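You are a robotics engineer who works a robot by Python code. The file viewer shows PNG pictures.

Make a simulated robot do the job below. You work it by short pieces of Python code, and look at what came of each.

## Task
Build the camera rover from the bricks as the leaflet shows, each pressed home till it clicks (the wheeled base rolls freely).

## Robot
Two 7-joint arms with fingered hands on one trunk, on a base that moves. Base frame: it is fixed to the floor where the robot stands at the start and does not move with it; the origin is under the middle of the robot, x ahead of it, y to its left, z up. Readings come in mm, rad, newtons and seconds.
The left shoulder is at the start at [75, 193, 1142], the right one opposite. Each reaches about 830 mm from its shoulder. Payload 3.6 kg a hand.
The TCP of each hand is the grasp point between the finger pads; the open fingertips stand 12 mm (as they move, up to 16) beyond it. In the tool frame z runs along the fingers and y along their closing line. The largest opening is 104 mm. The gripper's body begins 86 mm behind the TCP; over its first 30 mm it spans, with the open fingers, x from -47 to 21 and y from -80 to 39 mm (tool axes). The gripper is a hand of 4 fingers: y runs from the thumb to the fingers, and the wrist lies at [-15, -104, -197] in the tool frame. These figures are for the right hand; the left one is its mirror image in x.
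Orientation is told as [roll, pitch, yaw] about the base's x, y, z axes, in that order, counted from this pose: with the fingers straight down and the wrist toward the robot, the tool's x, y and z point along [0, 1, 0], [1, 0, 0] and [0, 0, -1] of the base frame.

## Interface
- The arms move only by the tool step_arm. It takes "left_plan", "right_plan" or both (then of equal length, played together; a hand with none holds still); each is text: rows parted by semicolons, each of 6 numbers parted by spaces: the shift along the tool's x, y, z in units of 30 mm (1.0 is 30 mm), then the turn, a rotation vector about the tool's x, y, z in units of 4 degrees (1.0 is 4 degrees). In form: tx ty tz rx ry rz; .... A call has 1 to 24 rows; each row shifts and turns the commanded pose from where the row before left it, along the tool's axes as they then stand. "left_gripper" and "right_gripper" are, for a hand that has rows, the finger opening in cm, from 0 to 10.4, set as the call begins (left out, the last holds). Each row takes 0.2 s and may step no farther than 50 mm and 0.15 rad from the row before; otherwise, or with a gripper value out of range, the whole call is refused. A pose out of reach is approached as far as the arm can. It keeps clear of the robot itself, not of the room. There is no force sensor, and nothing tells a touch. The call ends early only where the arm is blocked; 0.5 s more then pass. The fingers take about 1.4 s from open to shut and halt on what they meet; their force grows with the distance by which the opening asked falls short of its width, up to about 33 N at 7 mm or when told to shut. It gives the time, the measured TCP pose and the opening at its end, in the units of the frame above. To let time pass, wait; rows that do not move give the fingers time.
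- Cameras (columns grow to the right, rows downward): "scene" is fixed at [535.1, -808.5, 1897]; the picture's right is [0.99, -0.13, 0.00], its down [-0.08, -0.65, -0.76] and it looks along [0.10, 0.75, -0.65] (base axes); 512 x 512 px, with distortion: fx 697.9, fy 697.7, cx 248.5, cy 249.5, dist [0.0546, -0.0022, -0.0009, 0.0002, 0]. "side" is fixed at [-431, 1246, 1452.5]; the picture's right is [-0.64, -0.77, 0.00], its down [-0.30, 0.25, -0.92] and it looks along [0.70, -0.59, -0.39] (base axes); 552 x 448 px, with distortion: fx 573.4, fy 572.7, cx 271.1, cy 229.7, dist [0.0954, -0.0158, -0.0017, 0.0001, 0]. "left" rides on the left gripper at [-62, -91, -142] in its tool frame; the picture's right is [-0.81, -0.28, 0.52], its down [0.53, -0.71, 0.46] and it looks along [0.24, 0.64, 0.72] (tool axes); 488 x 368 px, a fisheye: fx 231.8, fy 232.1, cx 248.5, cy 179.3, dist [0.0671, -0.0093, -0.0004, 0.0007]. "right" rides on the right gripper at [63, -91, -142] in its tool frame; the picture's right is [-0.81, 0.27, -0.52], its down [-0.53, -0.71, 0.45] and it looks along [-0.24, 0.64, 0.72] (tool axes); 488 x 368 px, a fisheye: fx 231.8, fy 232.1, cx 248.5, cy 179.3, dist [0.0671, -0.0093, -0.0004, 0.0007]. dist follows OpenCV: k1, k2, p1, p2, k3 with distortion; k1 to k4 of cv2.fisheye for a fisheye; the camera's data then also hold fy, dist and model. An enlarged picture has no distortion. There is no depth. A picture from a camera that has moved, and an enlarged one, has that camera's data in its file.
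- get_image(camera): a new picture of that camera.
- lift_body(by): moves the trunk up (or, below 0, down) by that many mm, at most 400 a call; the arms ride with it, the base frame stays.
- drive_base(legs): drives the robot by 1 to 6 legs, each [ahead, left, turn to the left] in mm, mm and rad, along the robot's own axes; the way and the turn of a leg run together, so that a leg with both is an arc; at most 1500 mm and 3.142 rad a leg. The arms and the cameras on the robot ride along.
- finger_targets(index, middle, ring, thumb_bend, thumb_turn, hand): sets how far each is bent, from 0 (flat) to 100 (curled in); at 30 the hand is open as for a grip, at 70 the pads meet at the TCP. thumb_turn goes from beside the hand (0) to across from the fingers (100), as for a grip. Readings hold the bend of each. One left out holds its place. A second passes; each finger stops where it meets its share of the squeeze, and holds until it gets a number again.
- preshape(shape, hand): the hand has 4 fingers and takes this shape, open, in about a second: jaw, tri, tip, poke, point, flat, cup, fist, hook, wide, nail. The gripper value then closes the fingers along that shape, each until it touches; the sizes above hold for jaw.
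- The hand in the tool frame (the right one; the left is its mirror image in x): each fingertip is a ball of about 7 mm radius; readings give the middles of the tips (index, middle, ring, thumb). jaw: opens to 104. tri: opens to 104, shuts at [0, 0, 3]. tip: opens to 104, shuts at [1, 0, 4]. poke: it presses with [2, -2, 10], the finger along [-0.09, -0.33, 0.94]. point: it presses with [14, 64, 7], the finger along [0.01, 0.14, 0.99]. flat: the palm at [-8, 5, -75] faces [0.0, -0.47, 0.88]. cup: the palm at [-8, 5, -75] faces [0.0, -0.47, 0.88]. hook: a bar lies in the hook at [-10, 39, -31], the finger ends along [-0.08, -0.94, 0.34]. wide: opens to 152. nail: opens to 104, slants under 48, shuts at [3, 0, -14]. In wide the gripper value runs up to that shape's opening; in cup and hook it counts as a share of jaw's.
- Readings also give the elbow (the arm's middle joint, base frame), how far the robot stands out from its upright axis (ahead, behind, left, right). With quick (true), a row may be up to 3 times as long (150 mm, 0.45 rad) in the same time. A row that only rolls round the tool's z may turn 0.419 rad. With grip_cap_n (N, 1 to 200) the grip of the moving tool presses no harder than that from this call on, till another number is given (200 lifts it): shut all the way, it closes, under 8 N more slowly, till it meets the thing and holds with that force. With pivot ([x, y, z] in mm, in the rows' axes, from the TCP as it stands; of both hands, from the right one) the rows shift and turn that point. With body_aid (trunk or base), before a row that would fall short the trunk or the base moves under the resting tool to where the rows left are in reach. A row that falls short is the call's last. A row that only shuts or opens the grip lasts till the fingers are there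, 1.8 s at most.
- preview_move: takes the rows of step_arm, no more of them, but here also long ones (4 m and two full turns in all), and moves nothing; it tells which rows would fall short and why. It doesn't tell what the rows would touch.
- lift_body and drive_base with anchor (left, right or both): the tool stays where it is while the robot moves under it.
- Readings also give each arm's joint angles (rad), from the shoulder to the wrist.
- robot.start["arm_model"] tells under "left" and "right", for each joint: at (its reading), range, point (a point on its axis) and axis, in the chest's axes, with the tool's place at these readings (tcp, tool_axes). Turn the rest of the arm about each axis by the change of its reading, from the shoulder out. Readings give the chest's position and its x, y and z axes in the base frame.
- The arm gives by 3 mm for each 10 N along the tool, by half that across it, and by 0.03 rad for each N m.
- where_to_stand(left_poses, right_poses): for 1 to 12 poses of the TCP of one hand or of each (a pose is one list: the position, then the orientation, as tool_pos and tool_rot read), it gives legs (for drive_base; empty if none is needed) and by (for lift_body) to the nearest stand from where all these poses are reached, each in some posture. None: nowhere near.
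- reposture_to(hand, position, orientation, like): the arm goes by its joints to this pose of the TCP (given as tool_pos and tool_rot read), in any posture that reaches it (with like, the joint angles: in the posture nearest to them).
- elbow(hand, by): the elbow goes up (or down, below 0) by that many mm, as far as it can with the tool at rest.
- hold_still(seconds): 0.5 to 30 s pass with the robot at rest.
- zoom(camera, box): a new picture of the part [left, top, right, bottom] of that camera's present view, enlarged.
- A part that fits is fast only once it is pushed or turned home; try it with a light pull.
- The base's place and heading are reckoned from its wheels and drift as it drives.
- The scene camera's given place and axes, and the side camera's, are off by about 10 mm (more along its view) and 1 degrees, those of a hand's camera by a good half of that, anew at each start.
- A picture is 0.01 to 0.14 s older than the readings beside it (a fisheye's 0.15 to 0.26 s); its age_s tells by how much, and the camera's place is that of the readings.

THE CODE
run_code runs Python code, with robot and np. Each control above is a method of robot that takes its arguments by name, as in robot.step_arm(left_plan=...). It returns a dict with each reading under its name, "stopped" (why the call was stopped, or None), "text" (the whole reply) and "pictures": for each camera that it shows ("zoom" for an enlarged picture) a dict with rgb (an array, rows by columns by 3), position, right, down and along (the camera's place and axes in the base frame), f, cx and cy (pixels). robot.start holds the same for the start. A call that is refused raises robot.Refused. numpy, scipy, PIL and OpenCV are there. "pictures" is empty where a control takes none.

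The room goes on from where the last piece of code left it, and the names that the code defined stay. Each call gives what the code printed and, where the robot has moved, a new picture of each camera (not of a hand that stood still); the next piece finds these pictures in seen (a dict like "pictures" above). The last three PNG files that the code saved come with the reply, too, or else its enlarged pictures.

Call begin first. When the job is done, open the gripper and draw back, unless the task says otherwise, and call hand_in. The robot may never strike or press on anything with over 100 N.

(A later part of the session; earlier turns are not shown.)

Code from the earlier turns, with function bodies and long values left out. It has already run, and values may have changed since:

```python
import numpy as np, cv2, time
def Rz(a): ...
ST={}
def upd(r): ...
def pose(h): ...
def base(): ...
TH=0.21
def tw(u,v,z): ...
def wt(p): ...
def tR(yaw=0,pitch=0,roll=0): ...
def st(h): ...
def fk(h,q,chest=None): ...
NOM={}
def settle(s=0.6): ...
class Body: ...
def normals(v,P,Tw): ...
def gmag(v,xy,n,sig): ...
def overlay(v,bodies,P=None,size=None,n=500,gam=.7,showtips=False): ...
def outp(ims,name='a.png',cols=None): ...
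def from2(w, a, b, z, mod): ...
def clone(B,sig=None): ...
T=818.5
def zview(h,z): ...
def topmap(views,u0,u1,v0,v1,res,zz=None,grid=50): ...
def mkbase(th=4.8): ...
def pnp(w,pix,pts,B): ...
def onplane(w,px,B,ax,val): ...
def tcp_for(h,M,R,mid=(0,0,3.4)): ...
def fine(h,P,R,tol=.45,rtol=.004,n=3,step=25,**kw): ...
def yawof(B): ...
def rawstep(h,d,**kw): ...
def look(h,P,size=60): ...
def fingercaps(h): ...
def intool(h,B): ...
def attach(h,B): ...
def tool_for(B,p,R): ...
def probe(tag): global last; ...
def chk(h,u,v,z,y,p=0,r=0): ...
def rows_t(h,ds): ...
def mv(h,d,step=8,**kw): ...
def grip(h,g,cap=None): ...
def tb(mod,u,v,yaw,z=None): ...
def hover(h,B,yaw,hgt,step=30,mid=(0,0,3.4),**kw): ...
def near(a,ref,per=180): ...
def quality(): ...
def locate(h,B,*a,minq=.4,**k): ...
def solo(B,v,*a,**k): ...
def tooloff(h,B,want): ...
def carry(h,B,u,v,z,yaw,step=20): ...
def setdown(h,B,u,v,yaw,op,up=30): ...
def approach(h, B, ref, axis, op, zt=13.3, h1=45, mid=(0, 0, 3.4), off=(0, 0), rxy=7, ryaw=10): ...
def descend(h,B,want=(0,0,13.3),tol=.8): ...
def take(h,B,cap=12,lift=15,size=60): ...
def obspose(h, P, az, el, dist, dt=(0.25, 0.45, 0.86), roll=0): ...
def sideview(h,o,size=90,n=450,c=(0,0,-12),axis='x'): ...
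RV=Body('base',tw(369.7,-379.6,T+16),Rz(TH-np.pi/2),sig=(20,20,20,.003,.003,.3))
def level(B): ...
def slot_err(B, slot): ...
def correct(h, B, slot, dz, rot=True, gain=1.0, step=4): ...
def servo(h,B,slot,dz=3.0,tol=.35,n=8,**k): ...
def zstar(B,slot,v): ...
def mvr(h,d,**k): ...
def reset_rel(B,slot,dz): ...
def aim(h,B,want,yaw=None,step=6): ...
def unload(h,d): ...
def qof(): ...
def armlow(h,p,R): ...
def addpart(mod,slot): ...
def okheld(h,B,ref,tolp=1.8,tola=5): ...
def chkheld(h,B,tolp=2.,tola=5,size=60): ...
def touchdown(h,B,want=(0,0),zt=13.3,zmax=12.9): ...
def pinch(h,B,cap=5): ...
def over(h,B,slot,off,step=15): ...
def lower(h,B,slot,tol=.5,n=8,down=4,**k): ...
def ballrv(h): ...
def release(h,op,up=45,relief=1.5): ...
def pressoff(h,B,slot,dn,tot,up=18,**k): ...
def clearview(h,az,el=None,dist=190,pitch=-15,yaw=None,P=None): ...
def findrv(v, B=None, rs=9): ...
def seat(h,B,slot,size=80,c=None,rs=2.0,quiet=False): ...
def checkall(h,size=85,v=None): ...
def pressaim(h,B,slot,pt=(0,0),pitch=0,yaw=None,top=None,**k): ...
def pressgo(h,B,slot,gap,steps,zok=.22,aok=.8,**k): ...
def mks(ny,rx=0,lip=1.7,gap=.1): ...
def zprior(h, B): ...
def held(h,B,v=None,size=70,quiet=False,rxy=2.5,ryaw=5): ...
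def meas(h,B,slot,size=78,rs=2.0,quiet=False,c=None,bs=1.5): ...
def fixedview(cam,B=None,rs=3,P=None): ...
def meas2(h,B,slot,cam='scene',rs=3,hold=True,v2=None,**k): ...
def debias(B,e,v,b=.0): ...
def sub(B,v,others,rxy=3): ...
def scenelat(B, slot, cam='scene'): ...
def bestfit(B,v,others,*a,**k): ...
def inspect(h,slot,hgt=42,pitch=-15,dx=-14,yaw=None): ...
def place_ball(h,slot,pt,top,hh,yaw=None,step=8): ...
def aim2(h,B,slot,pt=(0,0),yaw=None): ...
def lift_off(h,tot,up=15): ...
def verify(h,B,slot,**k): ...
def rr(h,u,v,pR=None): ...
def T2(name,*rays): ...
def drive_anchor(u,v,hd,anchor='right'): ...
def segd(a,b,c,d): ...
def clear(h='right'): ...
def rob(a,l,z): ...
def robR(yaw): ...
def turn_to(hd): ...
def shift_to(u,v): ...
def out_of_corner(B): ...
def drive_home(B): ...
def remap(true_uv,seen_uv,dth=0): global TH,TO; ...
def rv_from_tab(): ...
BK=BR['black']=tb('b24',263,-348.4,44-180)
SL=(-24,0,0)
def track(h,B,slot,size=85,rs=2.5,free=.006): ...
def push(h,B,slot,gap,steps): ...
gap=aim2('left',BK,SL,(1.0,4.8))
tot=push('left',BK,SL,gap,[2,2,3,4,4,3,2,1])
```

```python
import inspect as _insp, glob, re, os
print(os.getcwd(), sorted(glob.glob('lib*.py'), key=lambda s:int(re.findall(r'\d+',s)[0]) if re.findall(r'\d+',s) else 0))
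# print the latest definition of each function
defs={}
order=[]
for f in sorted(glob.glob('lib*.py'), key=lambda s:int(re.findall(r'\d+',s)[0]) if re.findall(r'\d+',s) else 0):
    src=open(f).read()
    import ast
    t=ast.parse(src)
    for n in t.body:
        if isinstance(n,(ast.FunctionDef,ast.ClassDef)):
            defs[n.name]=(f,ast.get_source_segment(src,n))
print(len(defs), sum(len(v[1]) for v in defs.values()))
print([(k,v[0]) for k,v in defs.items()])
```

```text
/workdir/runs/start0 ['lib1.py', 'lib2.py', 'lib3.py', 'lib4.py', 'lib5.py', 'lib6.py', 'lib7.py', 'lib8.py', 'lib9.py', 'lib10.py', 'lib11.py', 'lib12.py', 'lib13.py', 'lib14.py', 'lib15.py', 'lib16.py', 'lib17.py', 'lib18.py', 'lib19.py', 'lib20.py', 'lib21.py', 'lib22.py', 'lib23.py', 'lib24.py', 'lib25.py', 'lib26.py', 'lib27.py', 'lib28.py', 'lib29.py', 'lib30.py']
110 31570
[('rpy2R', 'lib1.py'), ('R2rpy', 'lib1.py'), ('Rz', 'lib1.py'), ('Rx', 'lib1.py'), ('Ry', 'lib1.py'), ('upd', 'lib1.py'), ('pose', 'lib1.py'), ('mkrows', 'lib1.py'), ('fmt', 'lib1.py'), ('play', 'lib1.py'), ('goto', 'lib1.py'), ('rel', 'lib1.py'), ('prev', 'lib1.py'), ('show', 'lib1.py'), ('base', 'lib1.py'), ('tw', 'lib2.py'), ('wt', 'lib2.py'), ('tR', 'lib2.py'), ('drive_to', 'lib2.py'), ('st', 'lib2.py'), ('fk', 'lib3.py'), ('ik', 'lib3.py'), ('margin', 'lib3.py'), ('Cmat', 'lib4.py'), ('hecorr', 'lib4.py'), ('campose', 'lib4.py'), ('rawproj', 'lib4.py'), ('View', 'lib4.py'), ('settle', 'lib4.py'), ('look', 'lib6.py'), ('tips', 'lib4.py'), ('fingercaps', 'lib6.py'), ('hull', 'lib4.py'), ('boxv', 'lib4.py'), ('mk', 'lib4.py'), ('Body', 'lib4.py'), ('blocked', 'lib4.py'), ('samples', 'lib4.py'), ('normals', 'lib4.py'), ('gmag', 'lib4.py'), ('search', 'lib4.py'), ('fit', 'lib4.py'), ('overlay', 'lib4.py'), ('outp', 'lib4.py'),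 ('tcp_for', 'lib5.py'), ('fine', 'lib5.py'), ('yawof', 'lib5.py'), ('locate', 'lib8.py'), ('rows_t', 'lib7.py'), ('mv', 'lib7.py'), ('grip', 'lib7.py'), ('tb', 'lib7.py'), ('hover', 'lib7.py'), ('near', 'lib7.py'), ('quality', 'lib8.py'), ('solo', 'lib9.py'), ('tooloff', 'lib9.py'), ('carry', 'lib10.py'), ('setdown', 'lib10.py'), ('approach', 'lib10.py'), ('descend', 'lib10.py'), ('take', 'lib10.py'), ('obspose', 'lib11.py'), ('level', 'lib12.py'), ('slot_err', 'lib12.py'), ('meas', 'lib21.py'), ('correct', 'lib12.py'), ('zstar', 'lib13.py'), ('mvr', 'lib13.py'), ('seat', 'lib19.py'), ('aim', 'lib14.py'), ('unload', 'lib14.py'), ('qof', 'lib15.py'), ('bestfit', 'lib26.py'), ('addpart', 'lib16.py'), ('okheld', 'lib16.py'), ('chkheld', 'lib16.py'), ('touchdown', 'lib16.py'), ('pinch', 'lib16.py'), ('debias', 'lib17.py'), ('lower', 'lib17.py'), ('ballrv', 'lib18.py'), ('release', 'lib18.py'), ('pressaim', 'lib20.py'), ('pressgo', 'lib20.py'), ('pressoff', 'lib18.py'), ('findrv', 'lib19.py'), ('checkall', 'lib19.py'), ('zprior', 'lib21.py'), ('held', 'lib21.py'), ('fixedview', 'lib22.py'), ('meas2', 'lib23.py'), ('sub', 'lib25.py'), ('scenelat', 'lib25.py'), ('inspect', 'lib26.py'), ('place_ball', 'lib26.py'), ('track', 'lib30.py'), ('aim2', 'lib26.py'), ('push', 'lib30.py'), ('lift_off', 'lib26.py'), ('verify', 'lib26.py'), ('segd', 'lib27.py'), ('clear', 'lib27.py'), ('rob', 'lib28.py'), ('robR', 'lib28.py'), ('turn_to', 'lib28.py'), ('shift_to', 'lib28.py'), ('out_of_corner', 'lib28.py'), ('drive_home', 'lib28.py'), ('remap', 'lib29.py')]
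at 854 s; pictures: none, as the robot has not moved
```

```python
names=[k for k in defs]
s='\n'.join(defs[k][1] for k in names[88:])
print(s)
for f in sorted(glob.glob('lib*.py'), key=lambda s:int(re.findall(r'\d+',s)[0])):
    src=open(f).read(); t=ast.parse(src)
    for n in t.body:
        if not isinstance(n,(ast.FunctionDef,ast.ClassDef,ast.Import,ast.ImportFrom)):
            print(f,':',ast.get_source_segment(src,n)[:400])
import types
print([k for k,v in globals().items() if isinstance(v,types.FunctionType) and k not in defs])
```

```text
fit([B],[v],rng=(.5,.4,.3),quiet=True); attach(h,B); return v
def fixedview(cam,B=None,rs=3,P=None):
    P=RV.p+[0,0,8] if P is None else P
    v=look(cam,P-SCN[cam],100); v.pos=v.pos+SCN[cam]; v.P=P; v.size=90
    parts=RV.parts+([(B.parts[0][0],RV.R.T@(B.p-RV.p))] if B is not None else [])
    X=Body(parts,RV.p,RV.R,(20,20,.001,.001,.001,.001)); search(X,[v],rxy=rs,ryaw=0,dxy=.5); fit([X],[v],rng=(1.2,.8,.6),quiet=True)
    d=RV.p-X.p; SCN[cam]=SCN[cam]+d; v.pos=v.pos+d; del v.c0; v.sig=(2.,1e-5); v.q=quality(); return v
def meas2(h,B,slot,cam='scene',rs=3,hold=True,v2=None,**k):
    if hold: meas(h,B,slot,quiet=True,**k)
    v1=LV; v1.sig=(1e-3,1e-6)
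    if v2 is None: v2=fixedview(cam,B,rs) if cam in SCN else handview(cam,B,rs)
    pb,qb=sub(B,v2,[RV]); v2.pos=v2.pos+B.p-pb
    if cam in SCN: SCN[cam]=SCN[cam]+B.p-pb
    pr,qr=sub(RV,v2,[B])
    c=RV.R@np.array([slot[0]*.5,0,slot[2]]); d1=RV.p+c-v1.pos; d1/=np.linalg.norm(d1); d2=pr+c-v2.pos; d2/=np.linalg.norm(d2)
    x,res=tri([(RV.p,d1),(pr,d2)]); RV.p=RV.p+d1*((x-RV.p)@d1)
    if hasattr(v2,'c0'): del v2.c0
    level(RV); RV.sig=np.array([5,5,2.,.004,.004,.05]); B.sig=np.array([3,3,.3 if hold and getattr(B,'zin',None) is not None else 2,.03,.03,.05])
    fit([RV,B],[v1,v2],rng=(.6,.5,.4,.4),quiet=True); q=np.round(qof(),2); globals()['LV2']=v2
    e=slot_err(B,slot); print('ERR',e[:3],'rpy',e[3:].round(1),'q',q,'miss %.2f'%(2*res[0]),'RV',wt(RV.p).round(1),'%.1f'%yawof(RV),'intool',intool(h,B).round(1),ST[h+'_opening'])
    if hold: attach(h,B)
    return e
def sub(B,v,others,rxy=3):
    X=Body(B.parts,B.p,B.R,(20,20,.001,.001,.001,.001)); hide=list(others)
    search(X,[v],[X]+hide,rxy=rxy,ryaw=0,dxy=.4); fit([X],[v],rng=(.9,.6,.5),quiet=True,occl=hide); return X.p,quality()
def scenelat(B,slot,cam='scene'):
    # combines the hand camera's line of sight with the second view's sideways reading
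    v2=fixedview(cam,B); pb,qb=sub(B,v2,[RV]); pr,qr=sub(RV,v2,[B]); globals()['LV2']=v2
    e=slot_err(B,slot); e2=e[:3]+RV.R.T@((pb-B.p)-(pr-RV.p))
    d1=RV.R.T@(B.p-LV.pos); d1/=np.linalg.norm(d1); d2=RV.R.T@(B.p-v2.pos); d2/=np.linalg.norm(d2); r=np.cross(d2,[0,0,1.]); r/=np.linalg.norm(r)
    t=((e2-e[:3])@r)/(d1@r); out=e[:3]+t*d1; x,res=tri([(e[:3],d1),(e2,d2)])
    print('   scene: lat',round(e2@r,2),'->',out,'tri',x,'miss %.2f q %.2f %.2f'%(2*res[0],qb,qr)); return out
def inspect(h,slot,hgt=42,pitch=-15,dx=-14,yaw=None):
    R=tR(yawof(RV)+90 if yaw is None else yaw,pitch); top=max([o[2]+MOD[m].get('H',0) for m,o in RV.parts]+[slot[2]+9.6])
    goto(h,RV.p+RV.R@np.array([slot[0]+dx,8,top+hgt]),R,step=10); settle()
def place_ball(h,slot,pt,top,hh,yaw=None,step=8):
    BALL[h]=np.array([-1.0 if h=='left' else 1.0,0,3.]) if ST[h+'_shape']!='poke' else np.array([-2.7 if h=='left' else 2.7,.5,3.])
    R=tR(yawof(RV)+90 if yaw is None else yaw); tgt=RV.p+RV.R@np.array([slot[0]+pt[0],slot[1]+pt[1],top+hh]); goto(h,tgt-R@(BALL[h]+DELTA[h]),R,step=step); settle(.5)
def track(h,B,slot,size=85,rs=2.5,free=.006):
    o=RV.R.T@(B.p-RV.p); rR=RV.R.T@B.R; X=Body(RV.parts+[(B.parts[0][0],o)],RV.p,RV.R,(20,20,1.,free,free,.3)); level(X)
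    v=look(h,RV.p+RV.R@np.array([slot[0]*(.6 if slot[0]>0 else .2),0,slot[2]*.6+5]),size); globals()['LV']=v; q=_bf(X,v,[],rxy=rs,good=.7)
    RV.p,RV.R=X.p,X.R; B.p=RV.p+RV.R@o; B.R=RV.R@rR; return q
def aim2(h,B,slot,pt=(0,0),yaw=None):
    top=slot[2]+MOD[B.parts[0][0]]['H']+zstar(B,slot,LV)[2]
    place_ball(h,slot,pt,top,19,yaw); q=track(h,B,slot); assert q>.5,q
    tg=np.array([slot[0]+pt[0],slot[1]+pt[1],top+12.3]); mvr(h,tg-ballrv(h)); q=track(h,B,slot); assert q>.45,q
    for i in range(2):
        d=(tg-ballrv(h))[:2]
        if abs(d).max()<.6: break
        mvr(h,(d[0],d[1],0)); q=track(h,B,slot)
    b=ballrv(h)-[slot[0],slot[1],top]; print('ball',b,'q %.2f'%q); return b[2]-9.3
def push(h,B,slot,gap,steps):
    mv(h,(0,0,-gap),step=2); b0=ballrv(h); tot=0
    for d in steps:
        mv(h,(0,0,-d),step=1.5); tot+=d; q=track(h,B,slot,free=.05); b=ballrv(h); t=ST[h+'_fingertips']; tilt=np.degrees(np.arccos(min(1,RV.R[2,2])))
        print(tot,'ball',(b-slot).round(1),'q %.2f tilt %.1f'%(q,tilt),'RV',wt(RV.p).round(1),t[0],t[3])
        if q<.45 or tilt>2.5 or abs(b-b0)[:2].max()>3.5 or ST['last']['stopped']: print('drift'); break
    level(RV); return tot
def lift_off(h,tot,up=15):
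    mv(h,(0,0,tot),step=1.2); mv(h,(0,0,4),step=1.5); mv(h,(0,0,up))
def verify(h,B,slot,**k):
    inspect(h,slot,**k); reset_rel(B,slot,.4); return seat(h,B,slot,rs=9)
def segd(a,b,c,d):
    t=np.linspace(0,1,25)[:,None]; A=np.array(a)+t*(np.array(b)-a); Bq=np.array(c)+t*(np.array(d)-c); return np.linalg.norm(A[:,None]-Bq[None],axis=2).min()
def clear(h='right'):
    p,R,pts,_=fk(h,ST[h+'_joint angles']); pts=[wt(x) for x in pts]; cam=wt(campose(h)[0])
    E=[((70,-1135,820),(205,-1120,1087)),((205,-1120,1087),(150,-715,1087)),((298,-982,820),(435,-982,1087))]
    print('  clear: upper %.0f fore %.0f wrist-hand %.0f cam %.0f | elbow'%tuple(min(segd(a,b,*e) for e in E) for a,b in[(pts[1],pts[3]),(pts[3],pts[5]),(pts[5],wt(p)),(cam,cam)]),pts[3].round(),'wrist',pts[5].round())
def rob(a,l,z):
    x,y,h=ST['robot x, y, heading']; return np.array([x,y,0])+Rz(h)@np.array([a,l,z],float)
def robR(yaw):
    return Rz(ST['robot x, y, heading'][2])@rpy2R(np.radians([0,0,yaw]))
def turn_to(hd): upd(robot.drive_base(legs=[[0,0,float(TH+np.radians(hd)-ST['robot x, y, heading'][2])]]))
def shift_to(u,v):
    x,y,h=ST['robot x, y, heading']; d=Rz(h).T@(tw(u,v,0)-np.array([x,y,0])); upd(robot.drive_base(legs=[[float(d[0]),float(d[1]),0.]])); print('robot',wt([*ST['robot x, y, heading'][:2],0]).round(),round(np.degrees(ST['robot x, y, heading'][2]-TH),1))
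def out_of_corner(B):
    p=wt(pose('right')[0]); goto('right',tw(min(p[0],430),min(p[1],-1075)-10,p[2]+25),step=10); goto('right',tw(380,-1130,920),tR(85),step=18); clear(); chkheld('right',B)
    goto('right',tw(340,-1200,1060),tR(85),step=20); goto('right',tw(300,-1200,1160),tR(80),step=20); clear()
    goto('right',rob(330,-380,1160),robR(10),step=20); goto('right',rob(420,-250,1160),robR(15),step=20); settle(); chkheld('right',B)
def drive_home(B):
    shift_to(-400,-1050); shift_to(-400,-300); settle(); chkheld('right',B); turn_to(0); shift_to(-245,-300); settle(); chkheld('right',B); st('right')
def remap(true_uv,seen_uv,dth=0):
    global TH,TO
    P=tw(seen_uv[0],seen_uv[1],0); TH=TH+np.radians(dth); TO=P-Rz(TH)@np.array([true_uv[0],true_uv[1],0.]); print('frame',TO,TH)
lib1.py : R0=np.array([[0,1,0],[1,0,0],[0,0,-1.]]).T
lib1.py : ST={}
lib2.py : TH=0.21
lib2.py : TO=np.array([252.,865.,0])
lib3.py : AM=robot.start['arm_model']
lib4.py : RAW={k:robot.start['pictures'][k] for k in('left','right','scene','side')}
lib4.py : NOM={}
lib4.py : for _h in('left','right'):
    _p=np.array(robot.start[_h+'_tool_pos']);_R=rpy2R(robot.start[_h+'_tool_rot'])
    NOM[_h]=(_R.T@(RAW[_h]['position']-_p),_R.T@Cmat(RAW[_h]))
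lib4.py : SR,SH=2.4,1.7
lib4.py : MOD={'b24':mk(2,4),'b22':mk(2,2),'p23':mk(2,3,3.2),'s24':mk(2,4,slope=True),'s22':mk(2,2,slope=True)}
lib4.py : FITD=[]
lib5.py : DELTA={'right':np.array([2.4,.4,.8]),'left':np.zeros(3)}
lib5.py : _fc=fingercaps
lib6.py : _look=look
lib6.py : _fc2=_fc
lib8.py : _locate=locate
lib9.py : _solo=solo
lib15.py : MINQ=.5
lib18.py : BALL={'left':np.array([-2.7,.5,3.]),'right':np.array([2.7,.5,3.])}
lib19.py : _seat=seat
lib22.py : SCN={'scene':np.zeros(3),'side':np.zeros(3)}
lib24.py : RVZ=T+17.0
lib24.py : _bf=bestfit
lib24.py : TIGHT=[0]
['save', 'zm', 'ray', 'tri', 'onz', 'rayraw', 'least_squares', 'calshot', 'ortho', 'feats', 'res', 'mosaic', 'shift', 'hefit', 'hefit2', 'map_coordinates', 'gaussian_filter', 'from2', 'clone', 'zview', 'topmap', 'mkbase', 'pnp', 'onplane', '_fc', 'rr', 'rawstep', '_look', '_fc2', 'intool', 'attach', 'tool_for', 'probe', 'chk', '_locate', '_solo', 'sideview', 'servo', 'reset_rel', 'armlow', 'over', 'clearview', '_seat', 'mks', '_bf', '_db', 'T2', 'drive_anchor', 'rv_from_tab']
at 854 s; pictures: none, as the robot has not moved
```

```python
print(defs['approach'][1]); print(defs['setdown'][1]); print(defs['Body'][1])
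settle(); st('left'); st('right'); base()
RV.p=tw(374,-440,T+17); level(RV)
v=look('left',RV.p+[0,0,8],150)
q=findrv(v,None,15); print(q,wt(RV.p),yawof(RV))
outp([overlay(v,[RV],n=700,gam=.6)])
```

```text
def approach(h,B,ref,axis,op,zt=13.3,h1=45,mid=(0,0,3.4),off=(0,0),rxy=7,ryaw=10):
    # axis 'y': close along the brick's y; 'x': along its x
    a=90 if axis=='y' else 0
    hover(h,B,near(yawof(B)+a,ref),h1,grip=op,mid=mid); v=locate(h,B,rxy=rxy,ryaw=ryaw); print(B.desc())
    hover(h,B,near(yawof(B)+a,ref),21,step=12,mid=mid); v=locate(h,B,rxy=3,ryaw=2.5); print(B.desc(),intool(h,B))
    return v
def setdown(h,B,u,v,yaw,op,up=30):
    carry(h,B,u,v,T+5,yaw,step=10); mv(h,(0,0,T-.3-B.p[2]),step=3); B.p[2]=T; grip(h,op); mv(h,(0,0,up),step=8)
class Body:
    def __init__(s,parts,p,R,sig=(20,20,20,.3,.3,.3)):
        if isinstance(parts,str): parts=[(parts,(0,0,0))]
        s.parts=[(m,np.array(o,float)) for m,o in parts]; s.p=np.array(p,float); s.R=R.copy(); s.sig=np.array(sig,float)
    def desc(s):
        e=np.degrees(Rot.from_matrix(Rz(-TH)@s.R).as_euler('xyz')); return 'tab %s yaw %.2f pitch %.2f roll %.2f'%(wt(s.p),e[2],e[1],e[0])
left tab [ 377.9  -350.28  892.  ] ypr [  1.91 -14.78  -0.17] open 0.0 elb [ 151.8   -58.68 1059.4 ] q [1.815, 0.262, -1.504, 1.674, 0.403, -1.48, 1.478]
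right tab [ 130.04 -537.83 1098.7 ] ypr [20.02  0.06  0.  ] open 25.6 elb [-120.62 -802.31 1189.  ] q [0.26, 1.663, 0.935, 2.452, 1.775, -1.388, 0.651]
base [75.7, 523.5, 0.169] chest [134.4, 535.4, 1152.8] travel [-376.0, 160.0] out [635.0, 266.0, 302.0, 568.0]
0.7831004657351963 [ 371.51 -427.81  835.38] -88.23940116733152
at 856 s; pictures: scene, side, a.png
```

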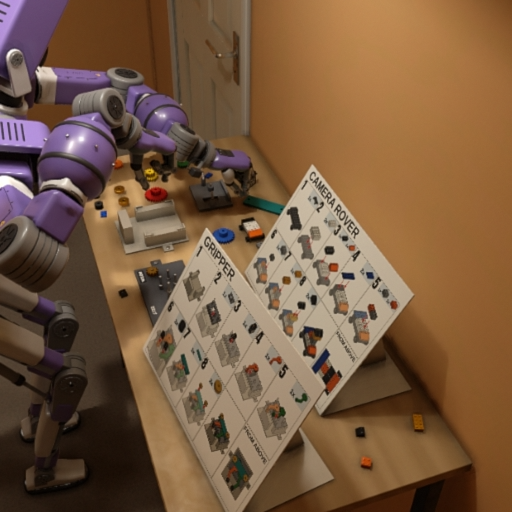

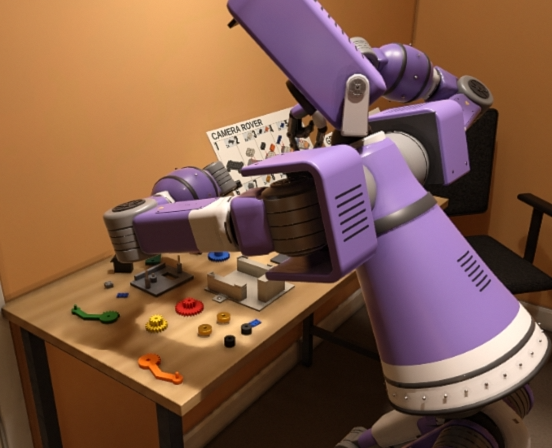

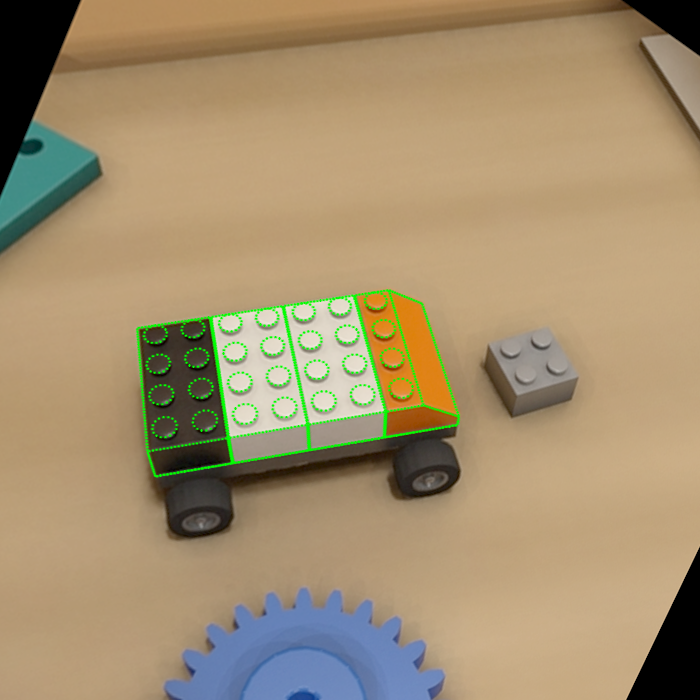

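```python
inspect('left',(-8,0,0)); st('left')
Bs=checkall('left')
outp([overlay(LV,[RV],n=700,gam=.55),LV.virt(RV.p+RV.R@np.array([-22,-10,2]),40,700,.45).rgb])
print(wt(RV.p),yawof(RV))
```

```text
left tab [ 378.79 -405.01  887.  ] ypr [  1.69 -15.36   0.23] open 0.0 elb [ 156.27 -113.34 1055.1 ] q [1.815, 0.091, -1.525, 1.518, 0.38, -1.489, 1.497]
  base [0. 0. 0.] z* [-0. -0. -0.] rpy [ 0.   0.1 -0.1] (np.int64(78), 79)
  b24 [-8.  0.  0.] z* [-0.07 -0.03  0.04] rpy [ 0.1 -0.2  0. ] (np.int64(285), 326)
  b24 [8. 0. 0.] z* [0.2  0.05 0.05] rpy [ 0.2 -0.6 -0.1] (np.int64(287), 338)
  s24 [24.  0.  0.] z* [-0.02 -0.   -0.02] rpy [-0.1  0.   0.1] (np.int64(272), 335)
  b24 [-24.   0.   0.] z* [-0.04 -0.02 -0.09] rpy [-0.5  0.3  0.2] (np.int64(289), 350)
[ 373.15 -428.3   835.01] -88.36454799094723
at 861 s; pictures: scene, left, side, a.png
```

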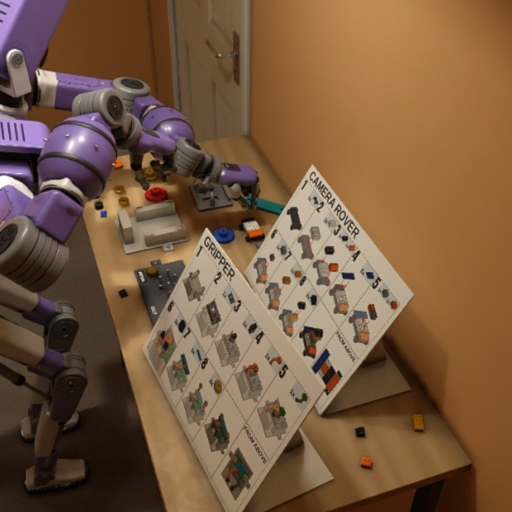

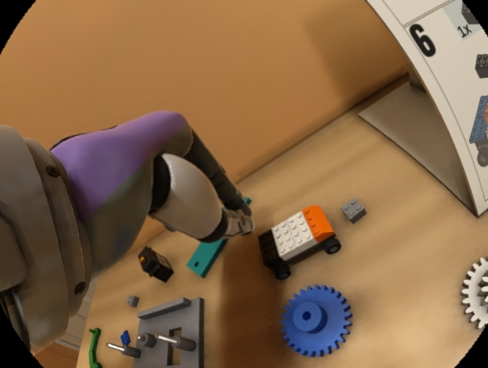

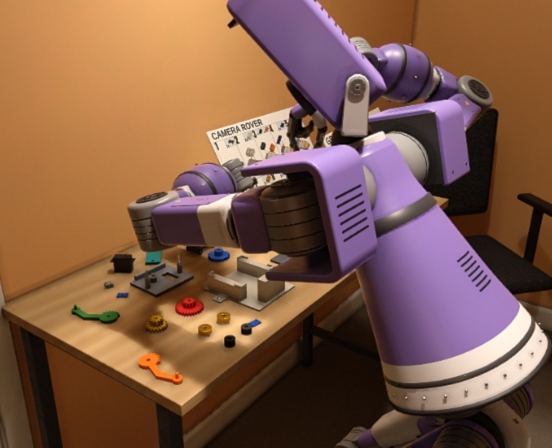

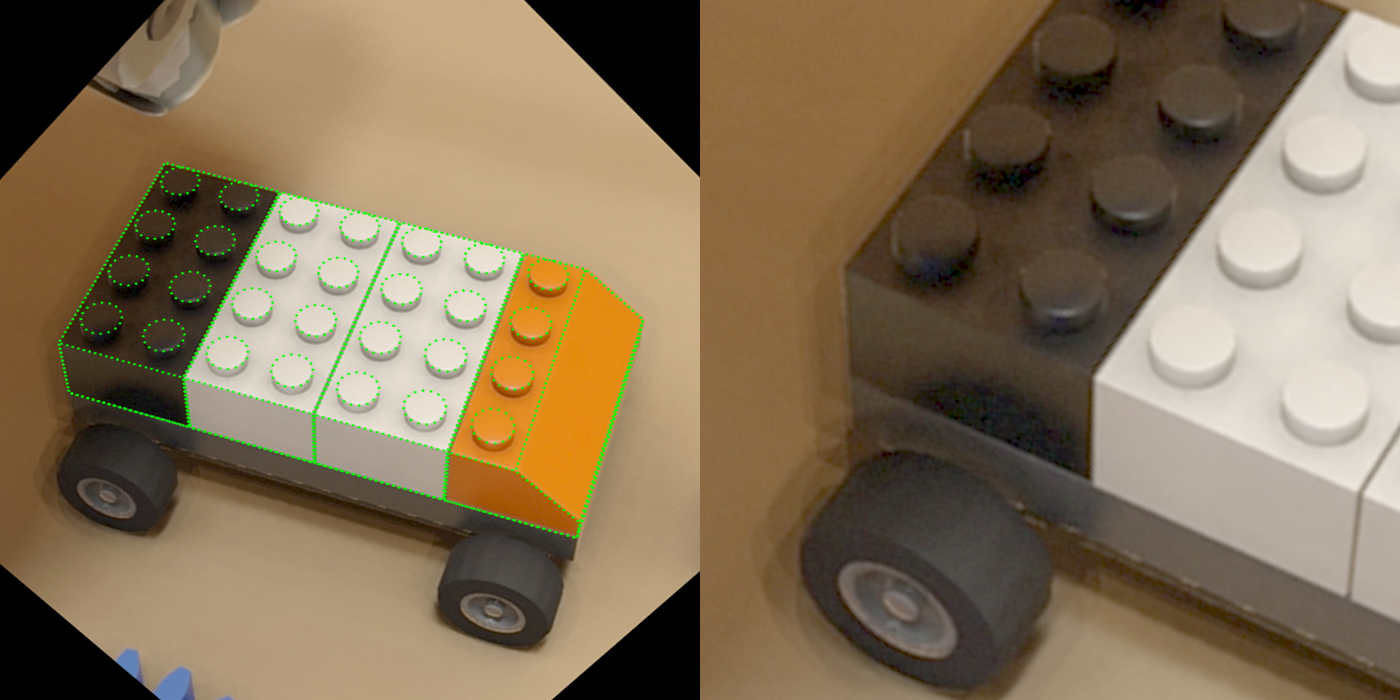

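```python
for y in(-30,-50,-70,-88):
    chk('left',384,-354,T+30,y)
chk('left',336,-153,T,-52)
chk('left',393,-161,T,-18)
for a in[(372,-400,T+35,45,-40,0),(372,-400,T+35,60,-30,0),(372,-400,T+35,30,-30,30),(372,-400,T+35,0,0,45),(372,-400,T+35,70,-20,0)]:
    chk('right',*a)
    R=tR(*a[3:]); print('    cam',Rz(-TH)@R@NOM['right'][0],'wrist',Rz(-TH)@R@np.array([-15,-104,-197]),'z',Rz(-TH)@R[:,2])
print(wt(fk('left',ST['left_joint angles'])[2][1]))
```

```text
left (384, -354, 848.5, -30, 0, 0) err 0.0 q [ 1.83  0.32 -1.5   1.44  0.91 -1.01  0.73] marg 0.72 elb [ 152.  -41. 1064.] | every row is in reach
left (384, -354, 848.5, -50, 0, 0) err 0.0 q [ 1.84  0.34 -1.48  1.34  1.23 -0.88  0.18] marg 0.74 elb [ 151.  -36. 1068.] | every row is in reach
left (384, -354, 848.5, -70, 0, 0) err 0.0 q [ 1.81  0.28 -1.38  1.15  1.54 -0.96 -0.45] marg 0.69 elb [ 152.  -52. 1059.] | every row is in reach
left (384, -354, 848.5, -88, 0, 0) err 0.0 q [ 1.8   0.17 -1.29  0.9   1.71 -1.15 -0.95] marg 0.57 elb [ 157.  -86. 1058.] | every row is in reach
left (336, -153, 818.5, -52, 0, 0) err 0.0 q [ 1.82  0.91 -1.58  1.66  1.49 -0.72 -0.18] marg 0.86 elb [  65.  116. 1081.] | every row is in reach
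left (393, -161, 818.5, -18, 0, 0) err 0.0 q [ 1.8   0.76 -1.54  1.6   0.93 -0.88  0.73] marg 0.91 elb [  93.   82. 1070.] | every row is in reach
right (372, -400, 853.5, 45, -40, 0) err 0.0 q [-1.13  2.27  1.01  1.7  -1.47 -0.4   2.92] marg 0.02 elb [  67. -719. 1107.] | every row is in reach
    cam [-158.55  -67.62   50.26] wrist [-135.27 -156.48   84.06] z [ 0.45  0.45 -0.77]
right (372, -400, 853.5, 60, -30, 0) err 0.0 q [-0.83  2.5   0.6   1.51  1.06  0.52  0.59] marg 0.07 elb [ 108. -671. 1174.] | every row is in reach
    cam [-130.07  -96.68   77.27] wrist [ -81.29 -170.8   118.61] z [ 0.25  0.43 -0.87]
right (372, -400, 853.5, 30, -30, 30) err 0.0 q [-0.96  2.42  0.72  1.5   1.17  0.53  0.88] marg 0.15 elb [  97. -689. 1141.] | every row is in reach
    cam [-127.08  -90.65   88.72] wrist [ -92.88 -182.36   89.25] z [ 0.13  0.65 -0.75]
right (372, -400, 853.5, 0, 0, 45) err 0.0 q [-1.09  2.29  1.11  1.66  1.06 -0.13  1.49] marg 0.06 elb [  73. -715. 1119.] | every row is in reach
    cam [-90.2  -54.45 145.38] wrist [-104.   -149.91  128.69] z [ 0.    0.71 -0.71]
right (372, -400, 853.5, 70, -20, 0) err 0.0 q [-1.13  2.39  1.25  1.37  2.68 -0.57 -1.39] marg 0.02 elb [  94. -690. 1111.] | every row is in reach
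    cam [-105.94 -103.07  101.93] wrist [ -42.37 -160.28  149.55] z [ 0.12  0.32 -0.94]
[-144.65 -109.04 1141.38]
at 861 s; pictures: scene, side
```

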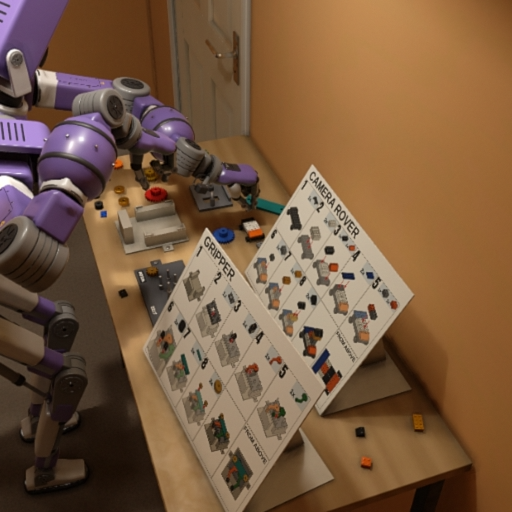

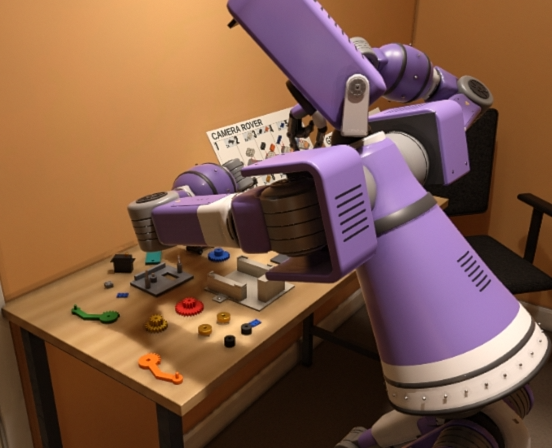

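```python
W=Body('b24',RV.p,RV.R); reset_rel(W,(8,0,0),0)
gap=aim2('left',W,(8,0,0),(0,1.5)); print(gap)
mv('left',(0,0,-gap-1.2),step=2); print(track('left',W,(8,0,0)),ballrv('left'),wt(RV.p))
d=RV.R@np.array([-10,0,0.]); mvr('left',(-10,0,0),step=2.5); RV.p=RV.p+d; W.p=W.p+d
print(track('left',W,(8,0,0),rs=6),ballrv('left'),wt(RV.p),yawof(RV))
outp([overlay(LV,[RV],n=600,gam=.55)])
```

```text
ball [-0.18  1.54 12.3 ] q 0.73
2.996160885645791
0.744920993227991 [ 7.78  1.25 18.23] [ 372.64 -426.85  836.07]
0.7349943374858438 [ 7.85  1.24 18.14] [ 371.55 -417.48  835.48] -88.3839820097708
at 867 s; pictures: scene, left, side, a.png
```

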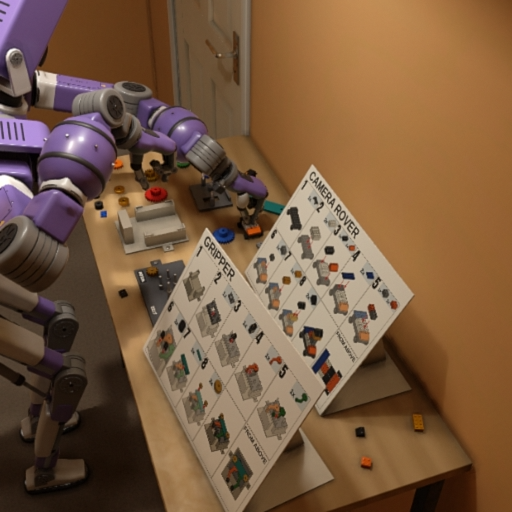

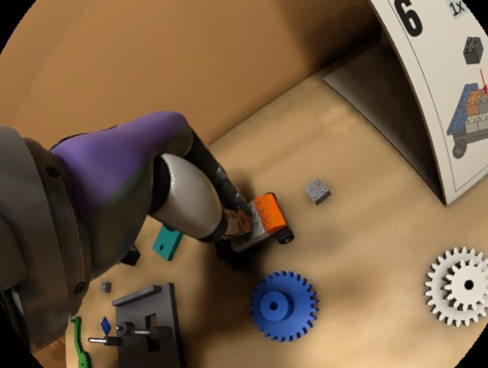

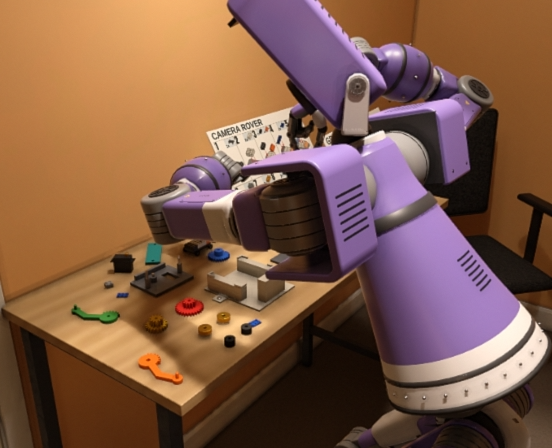

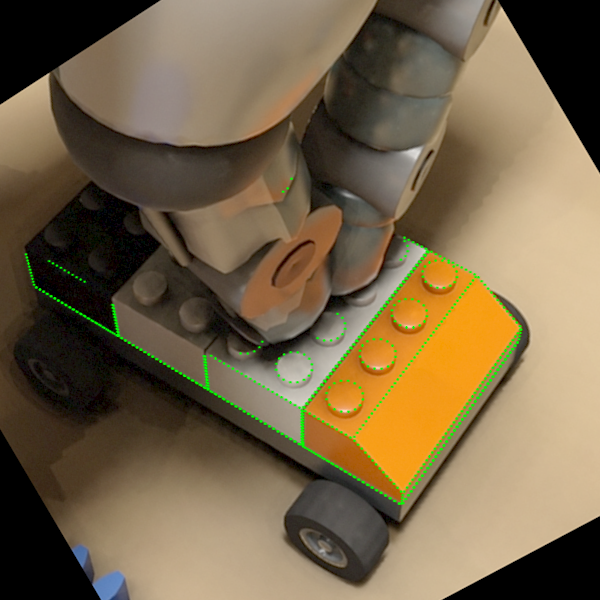

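```python
d=RV.R@np.array([-30,0,0.]); mvr('left',(-30,0,0),step=3); RV.p=RV.p+d; W.p=W.p+d
print(track('left',W,(8,0,0),rs=3),ballrv('left'),wt(RV.p),yawof(RV))
mv('left',(0,0,5),step=1.2); mv('left',(0,0,30)); print(track('left',W,(8,0,0),rs=4),wt(RV.p),yawof(RV))
mv('left',(0,0,50),step=20)
upd(robot.preshape(shape='nail',hand='left'))
P2=tb('p23',336,-153,-52)
hover('left',P2,-52,95,mid=(0,0,-6),grip=27)
hover('left',P2,-52,55,mid=(0,0,-6))
v=locate('left',P2,rxy=7,ryaw=10); print(P2.desc(),intool('left',P2),ST['left_fingertips'],ST['left_opening'])
outp([overlay(v,[P2],n=600,showtips=True)])
```

```text
0.8253968253968254 [ 7.72  1.51 18.66] [ 370.63 -387.06  836.44] -88.28076358154871
0.7592483852025836 [ 371.06 -386.46  835.28] -88.52704548236717
 fit: ['l/0: 251 of 296']
tab [ 342.14 -150.17  818.7 ] yaw -51.54 pitch 0.01 roll 0.02 [ 3.82  2.92 48.6 ] [[-1.8, 20.8, -13.2], [9.1, -4.1, -47.3], [24.9, -7.5, -56.1], [-1.5, -21.1, -15.3]] 26.9
at 881 s; pictures: scene, left, side, a.png
```

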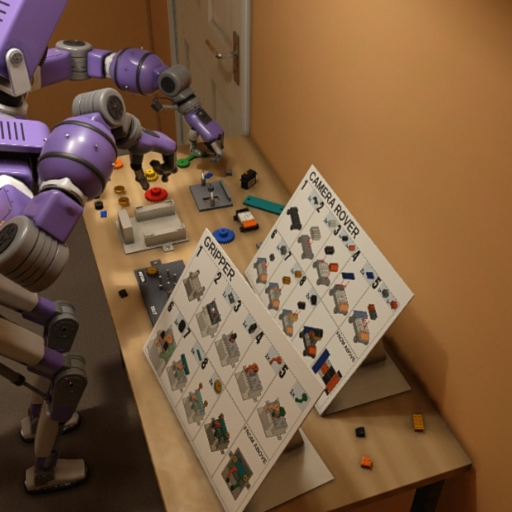

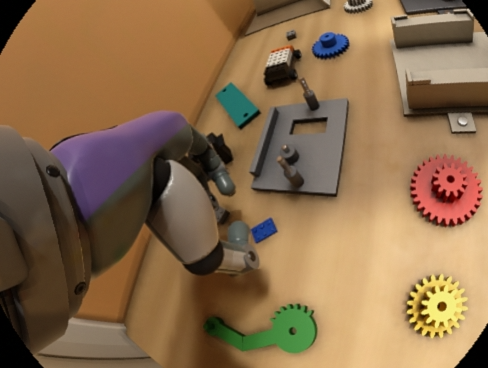

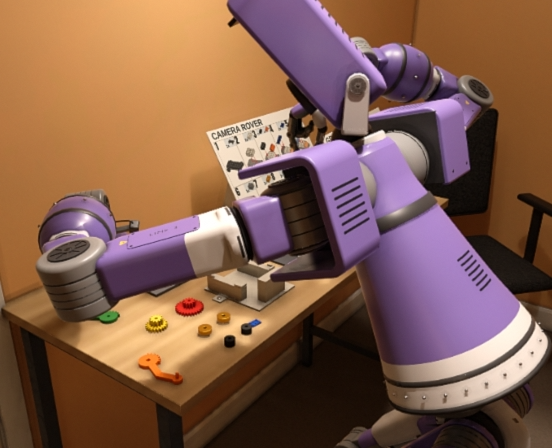

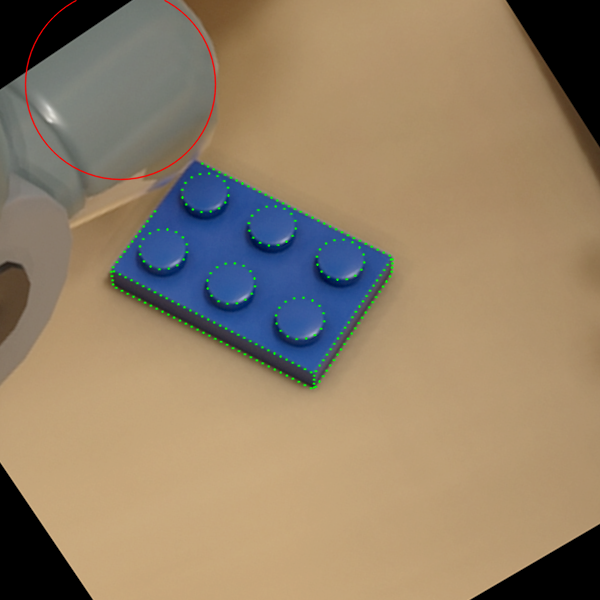

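```python
hover('left',P2,near(yawof(P2),-52),14,mid=(-1.6,0,-6),step=10)
v=locate('left',P2,rxy=3,ryaw=2.5); print(P2.desc(),intool('left',P2))
ims=[overlay(v,[P2],n=450,showtips=True)]
v=descend('left',P2,(-1.6,0,-3.5)); ims.append(overlay(v,[P2],n=450,showtips=True))
for i in range(3):
    mv('left',(0,0,-1)); v=locate('left',P2,rxy=2.5,ryaw=0,quiet=True,minq=.3); print(intool('left',P2),wt(pose('left')[0]),ST['left_fingertips'])
ims.append(overlay(v,[P2],n=450,showtips=True)); outp(ims)
```

```text
fit: ['l/0: 193 of 227']
tab [ 341.66 -151.39  817.76] yaw -51.48 pitch 0.00 roll 0.04 [-0.98 -0.57  7.13]
 intool [-1.17  0.07 -1.59]
 intool [-1.95  0.93 -3.13]
 intool [-1.49 -0.66 -3.18]
[-1.54 -0.98 -4.52] [ 344.46 -150.46  814.9 ] [[-1.8, 20.8, -13.2], [9.1, -4.1, -47.3], [24.9, -7.5, -56.1], [-1.5, -21.1, -15.3]]
[-1.49 -0.79 -5.81] [ 344.39 -150.85  814.5 ] [[-1.8, 20.8, -13.2], [9.1, -4.1, -47.3], [24.9, -7.5, -56.1], [-1.5, -21.1, -15.3]]
[-1.62 -1.11 -6.34] [ 344.57 -150.99  814.  ] [[-1.8, 20.8, -13.2], [9.1, -4.1, -47.3], [24.9, -7.5, -56.1], [-1.5, -21.1, -15.3]]
at 889 s; pictures: scene, left, side, a.png
```

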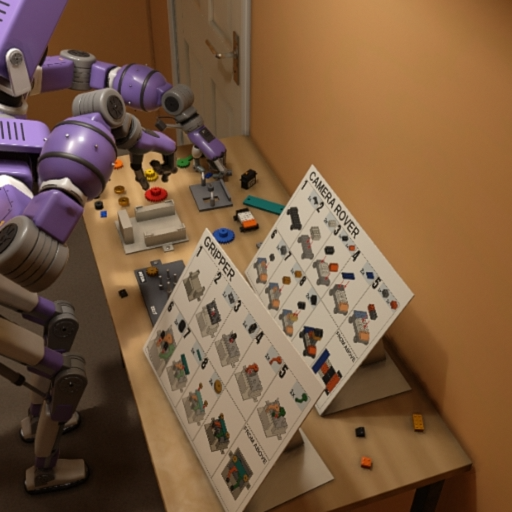

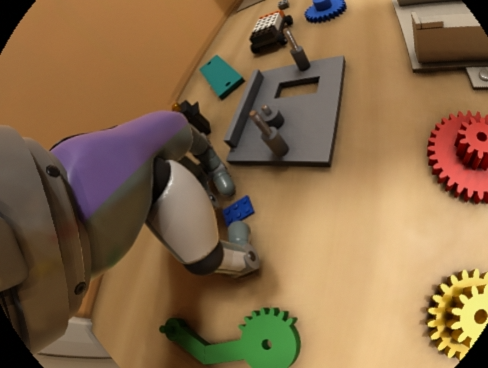

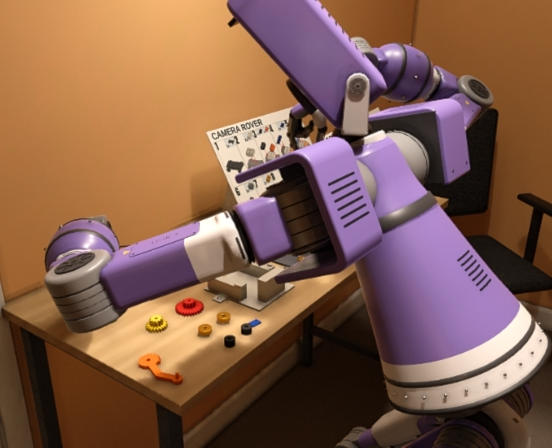

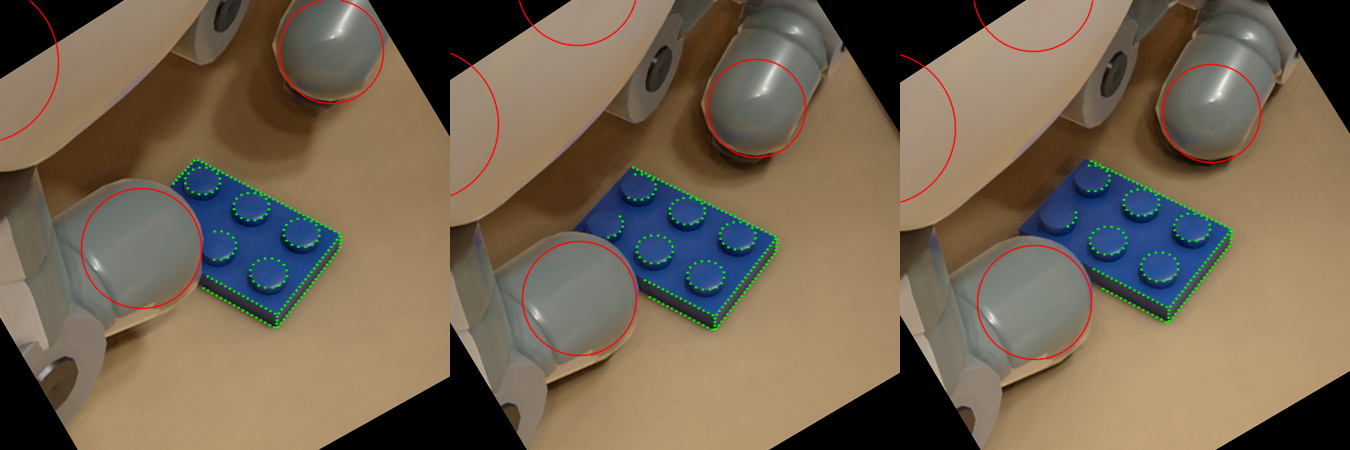

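```python
d=tooloff('left',P2,(-1.6,0,-6.3)); mv('left',(d[0],d[1],0))
for i in range(2):
    mv('left',(0,0,-1)); v=locate('left',P2,rxy=2.5,ryaw=0,quiet=True,minq=.3); print(intool('left',P2),wt(pose('left')[0]),ST['left_fingertips'])
outp([overlay(v,[P2],n=600,showtips=True)])
```

```text
[-1.33  0.48 -6.35] [ 344.03 -150.08  813.4 ] [[-1.8, 19.6, -15.3], [9.1, -4.1, -47.3], [24.9, -7.5, -56.1], [-1.5, -21.1, -15.3]]
[-1.24  0.45 -6.67] [ 344.11 -150.19  813.  ] [[-1.8, 19.6, -15.3], [9.1, -4.1, -47.3], [24.9, -7.5, -56.1], [-1.5, -21.1, -15.3]]
at 892 s; pictures: scene, side, a.png
```

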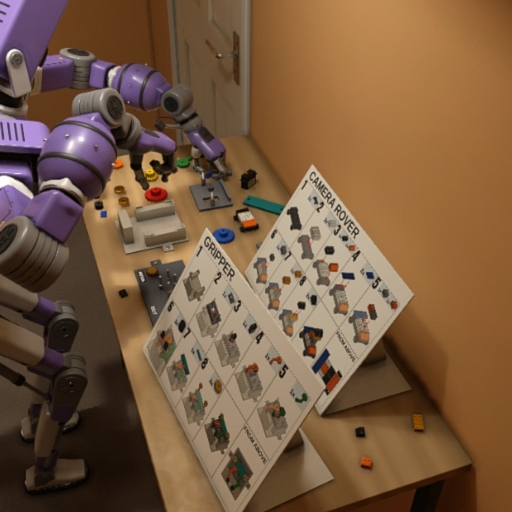

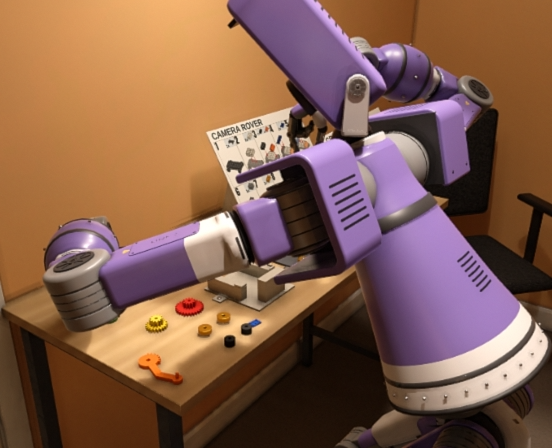

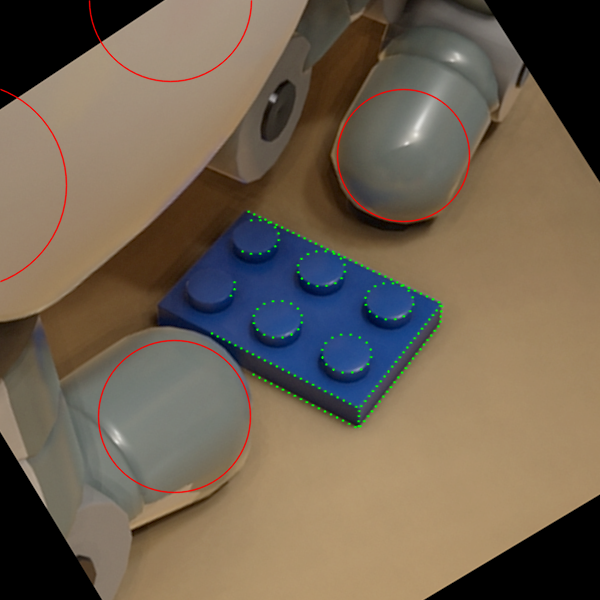

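```python
P2.ref=intool('left',P2); grip('left',0,5); attach('left',P2)
v=held('left',P2,size=55); print(P2.desc(),intool('left',P2),quality())
outp([overlay(v,[P2],n=600,showtips=True),v.virt(v.P,45,600,.6).rgb])
```

```text
opening 12.2 tips [-3.8, 12.0, -13.9] [-2.9, -13.9, -14.4]
 fit: ['l/0: 129 of 150']
tab [ 341.85 -153.17  818.14] yaw -51.43 pitch 0.10 roll 0.75 [-0.75  0.04 -6.15] 0.86
at 893 s; pictures: scene, left, side, a.png
```

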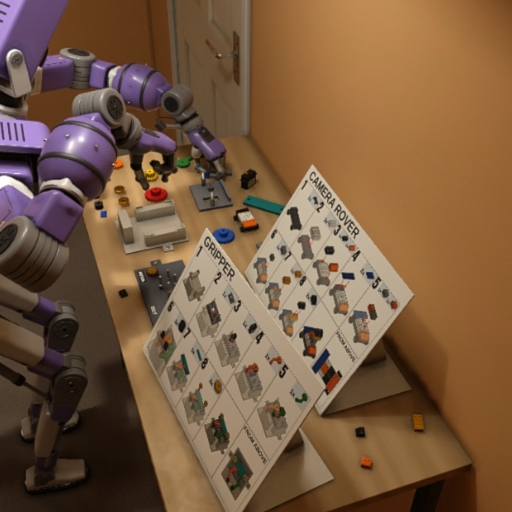

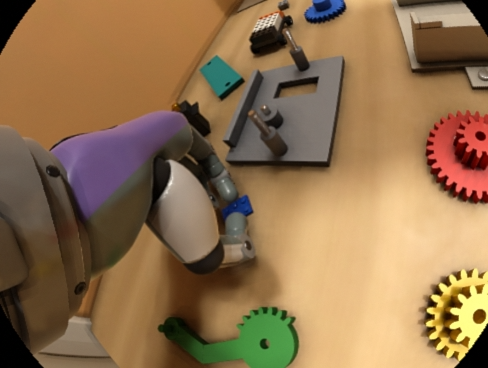

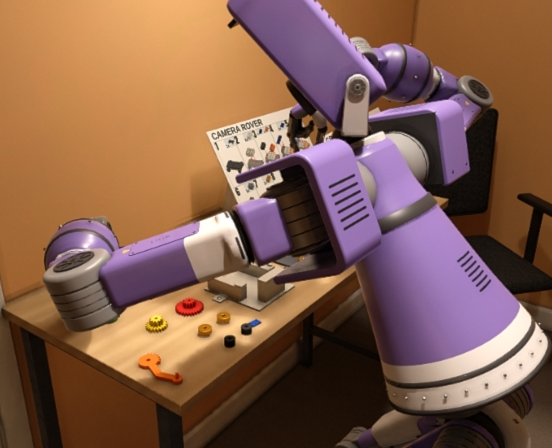

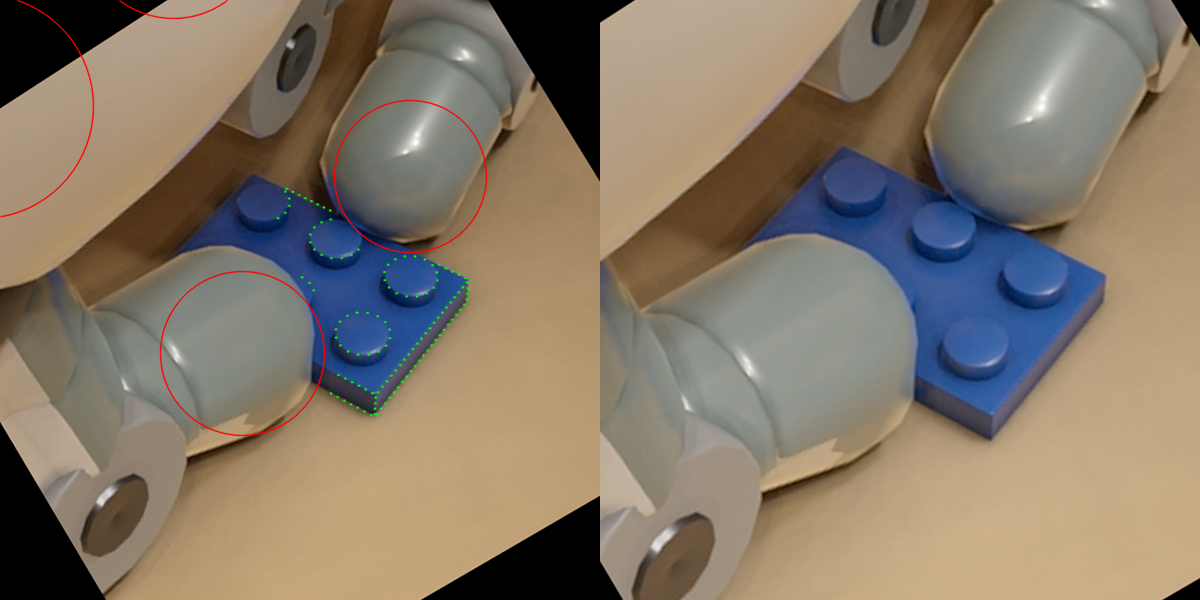

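```python
P2.ref=intool('left',P2)
mv('left',(0,0,8),step=4)
v=held('left',P2,size=55); print(P2.desc(),intool('left',P2),quality(),ST['left_opening'],ST['left_fingertips'])
outp([overlay(v,[P2],n=600,showtips=True),v.virt(v.P,45,600,.6).rgb])
```

```text
fit: ['l/0: 132 of 151']
tab [ 340.67 -151.01  823.84] yaw -51.32 pitch -1.33 roll 4.46 [-1.21 -0.7  -6.34] 0.8807947019867549 11.4 [[-3.8, 12.0, -13.9], [8.9, -3.5, -57.3], [24.8, -4.5, -63.0], [-2.9, -13.9, -14.4]]
at 895 s; pictures: scene, left, side, a.png
```

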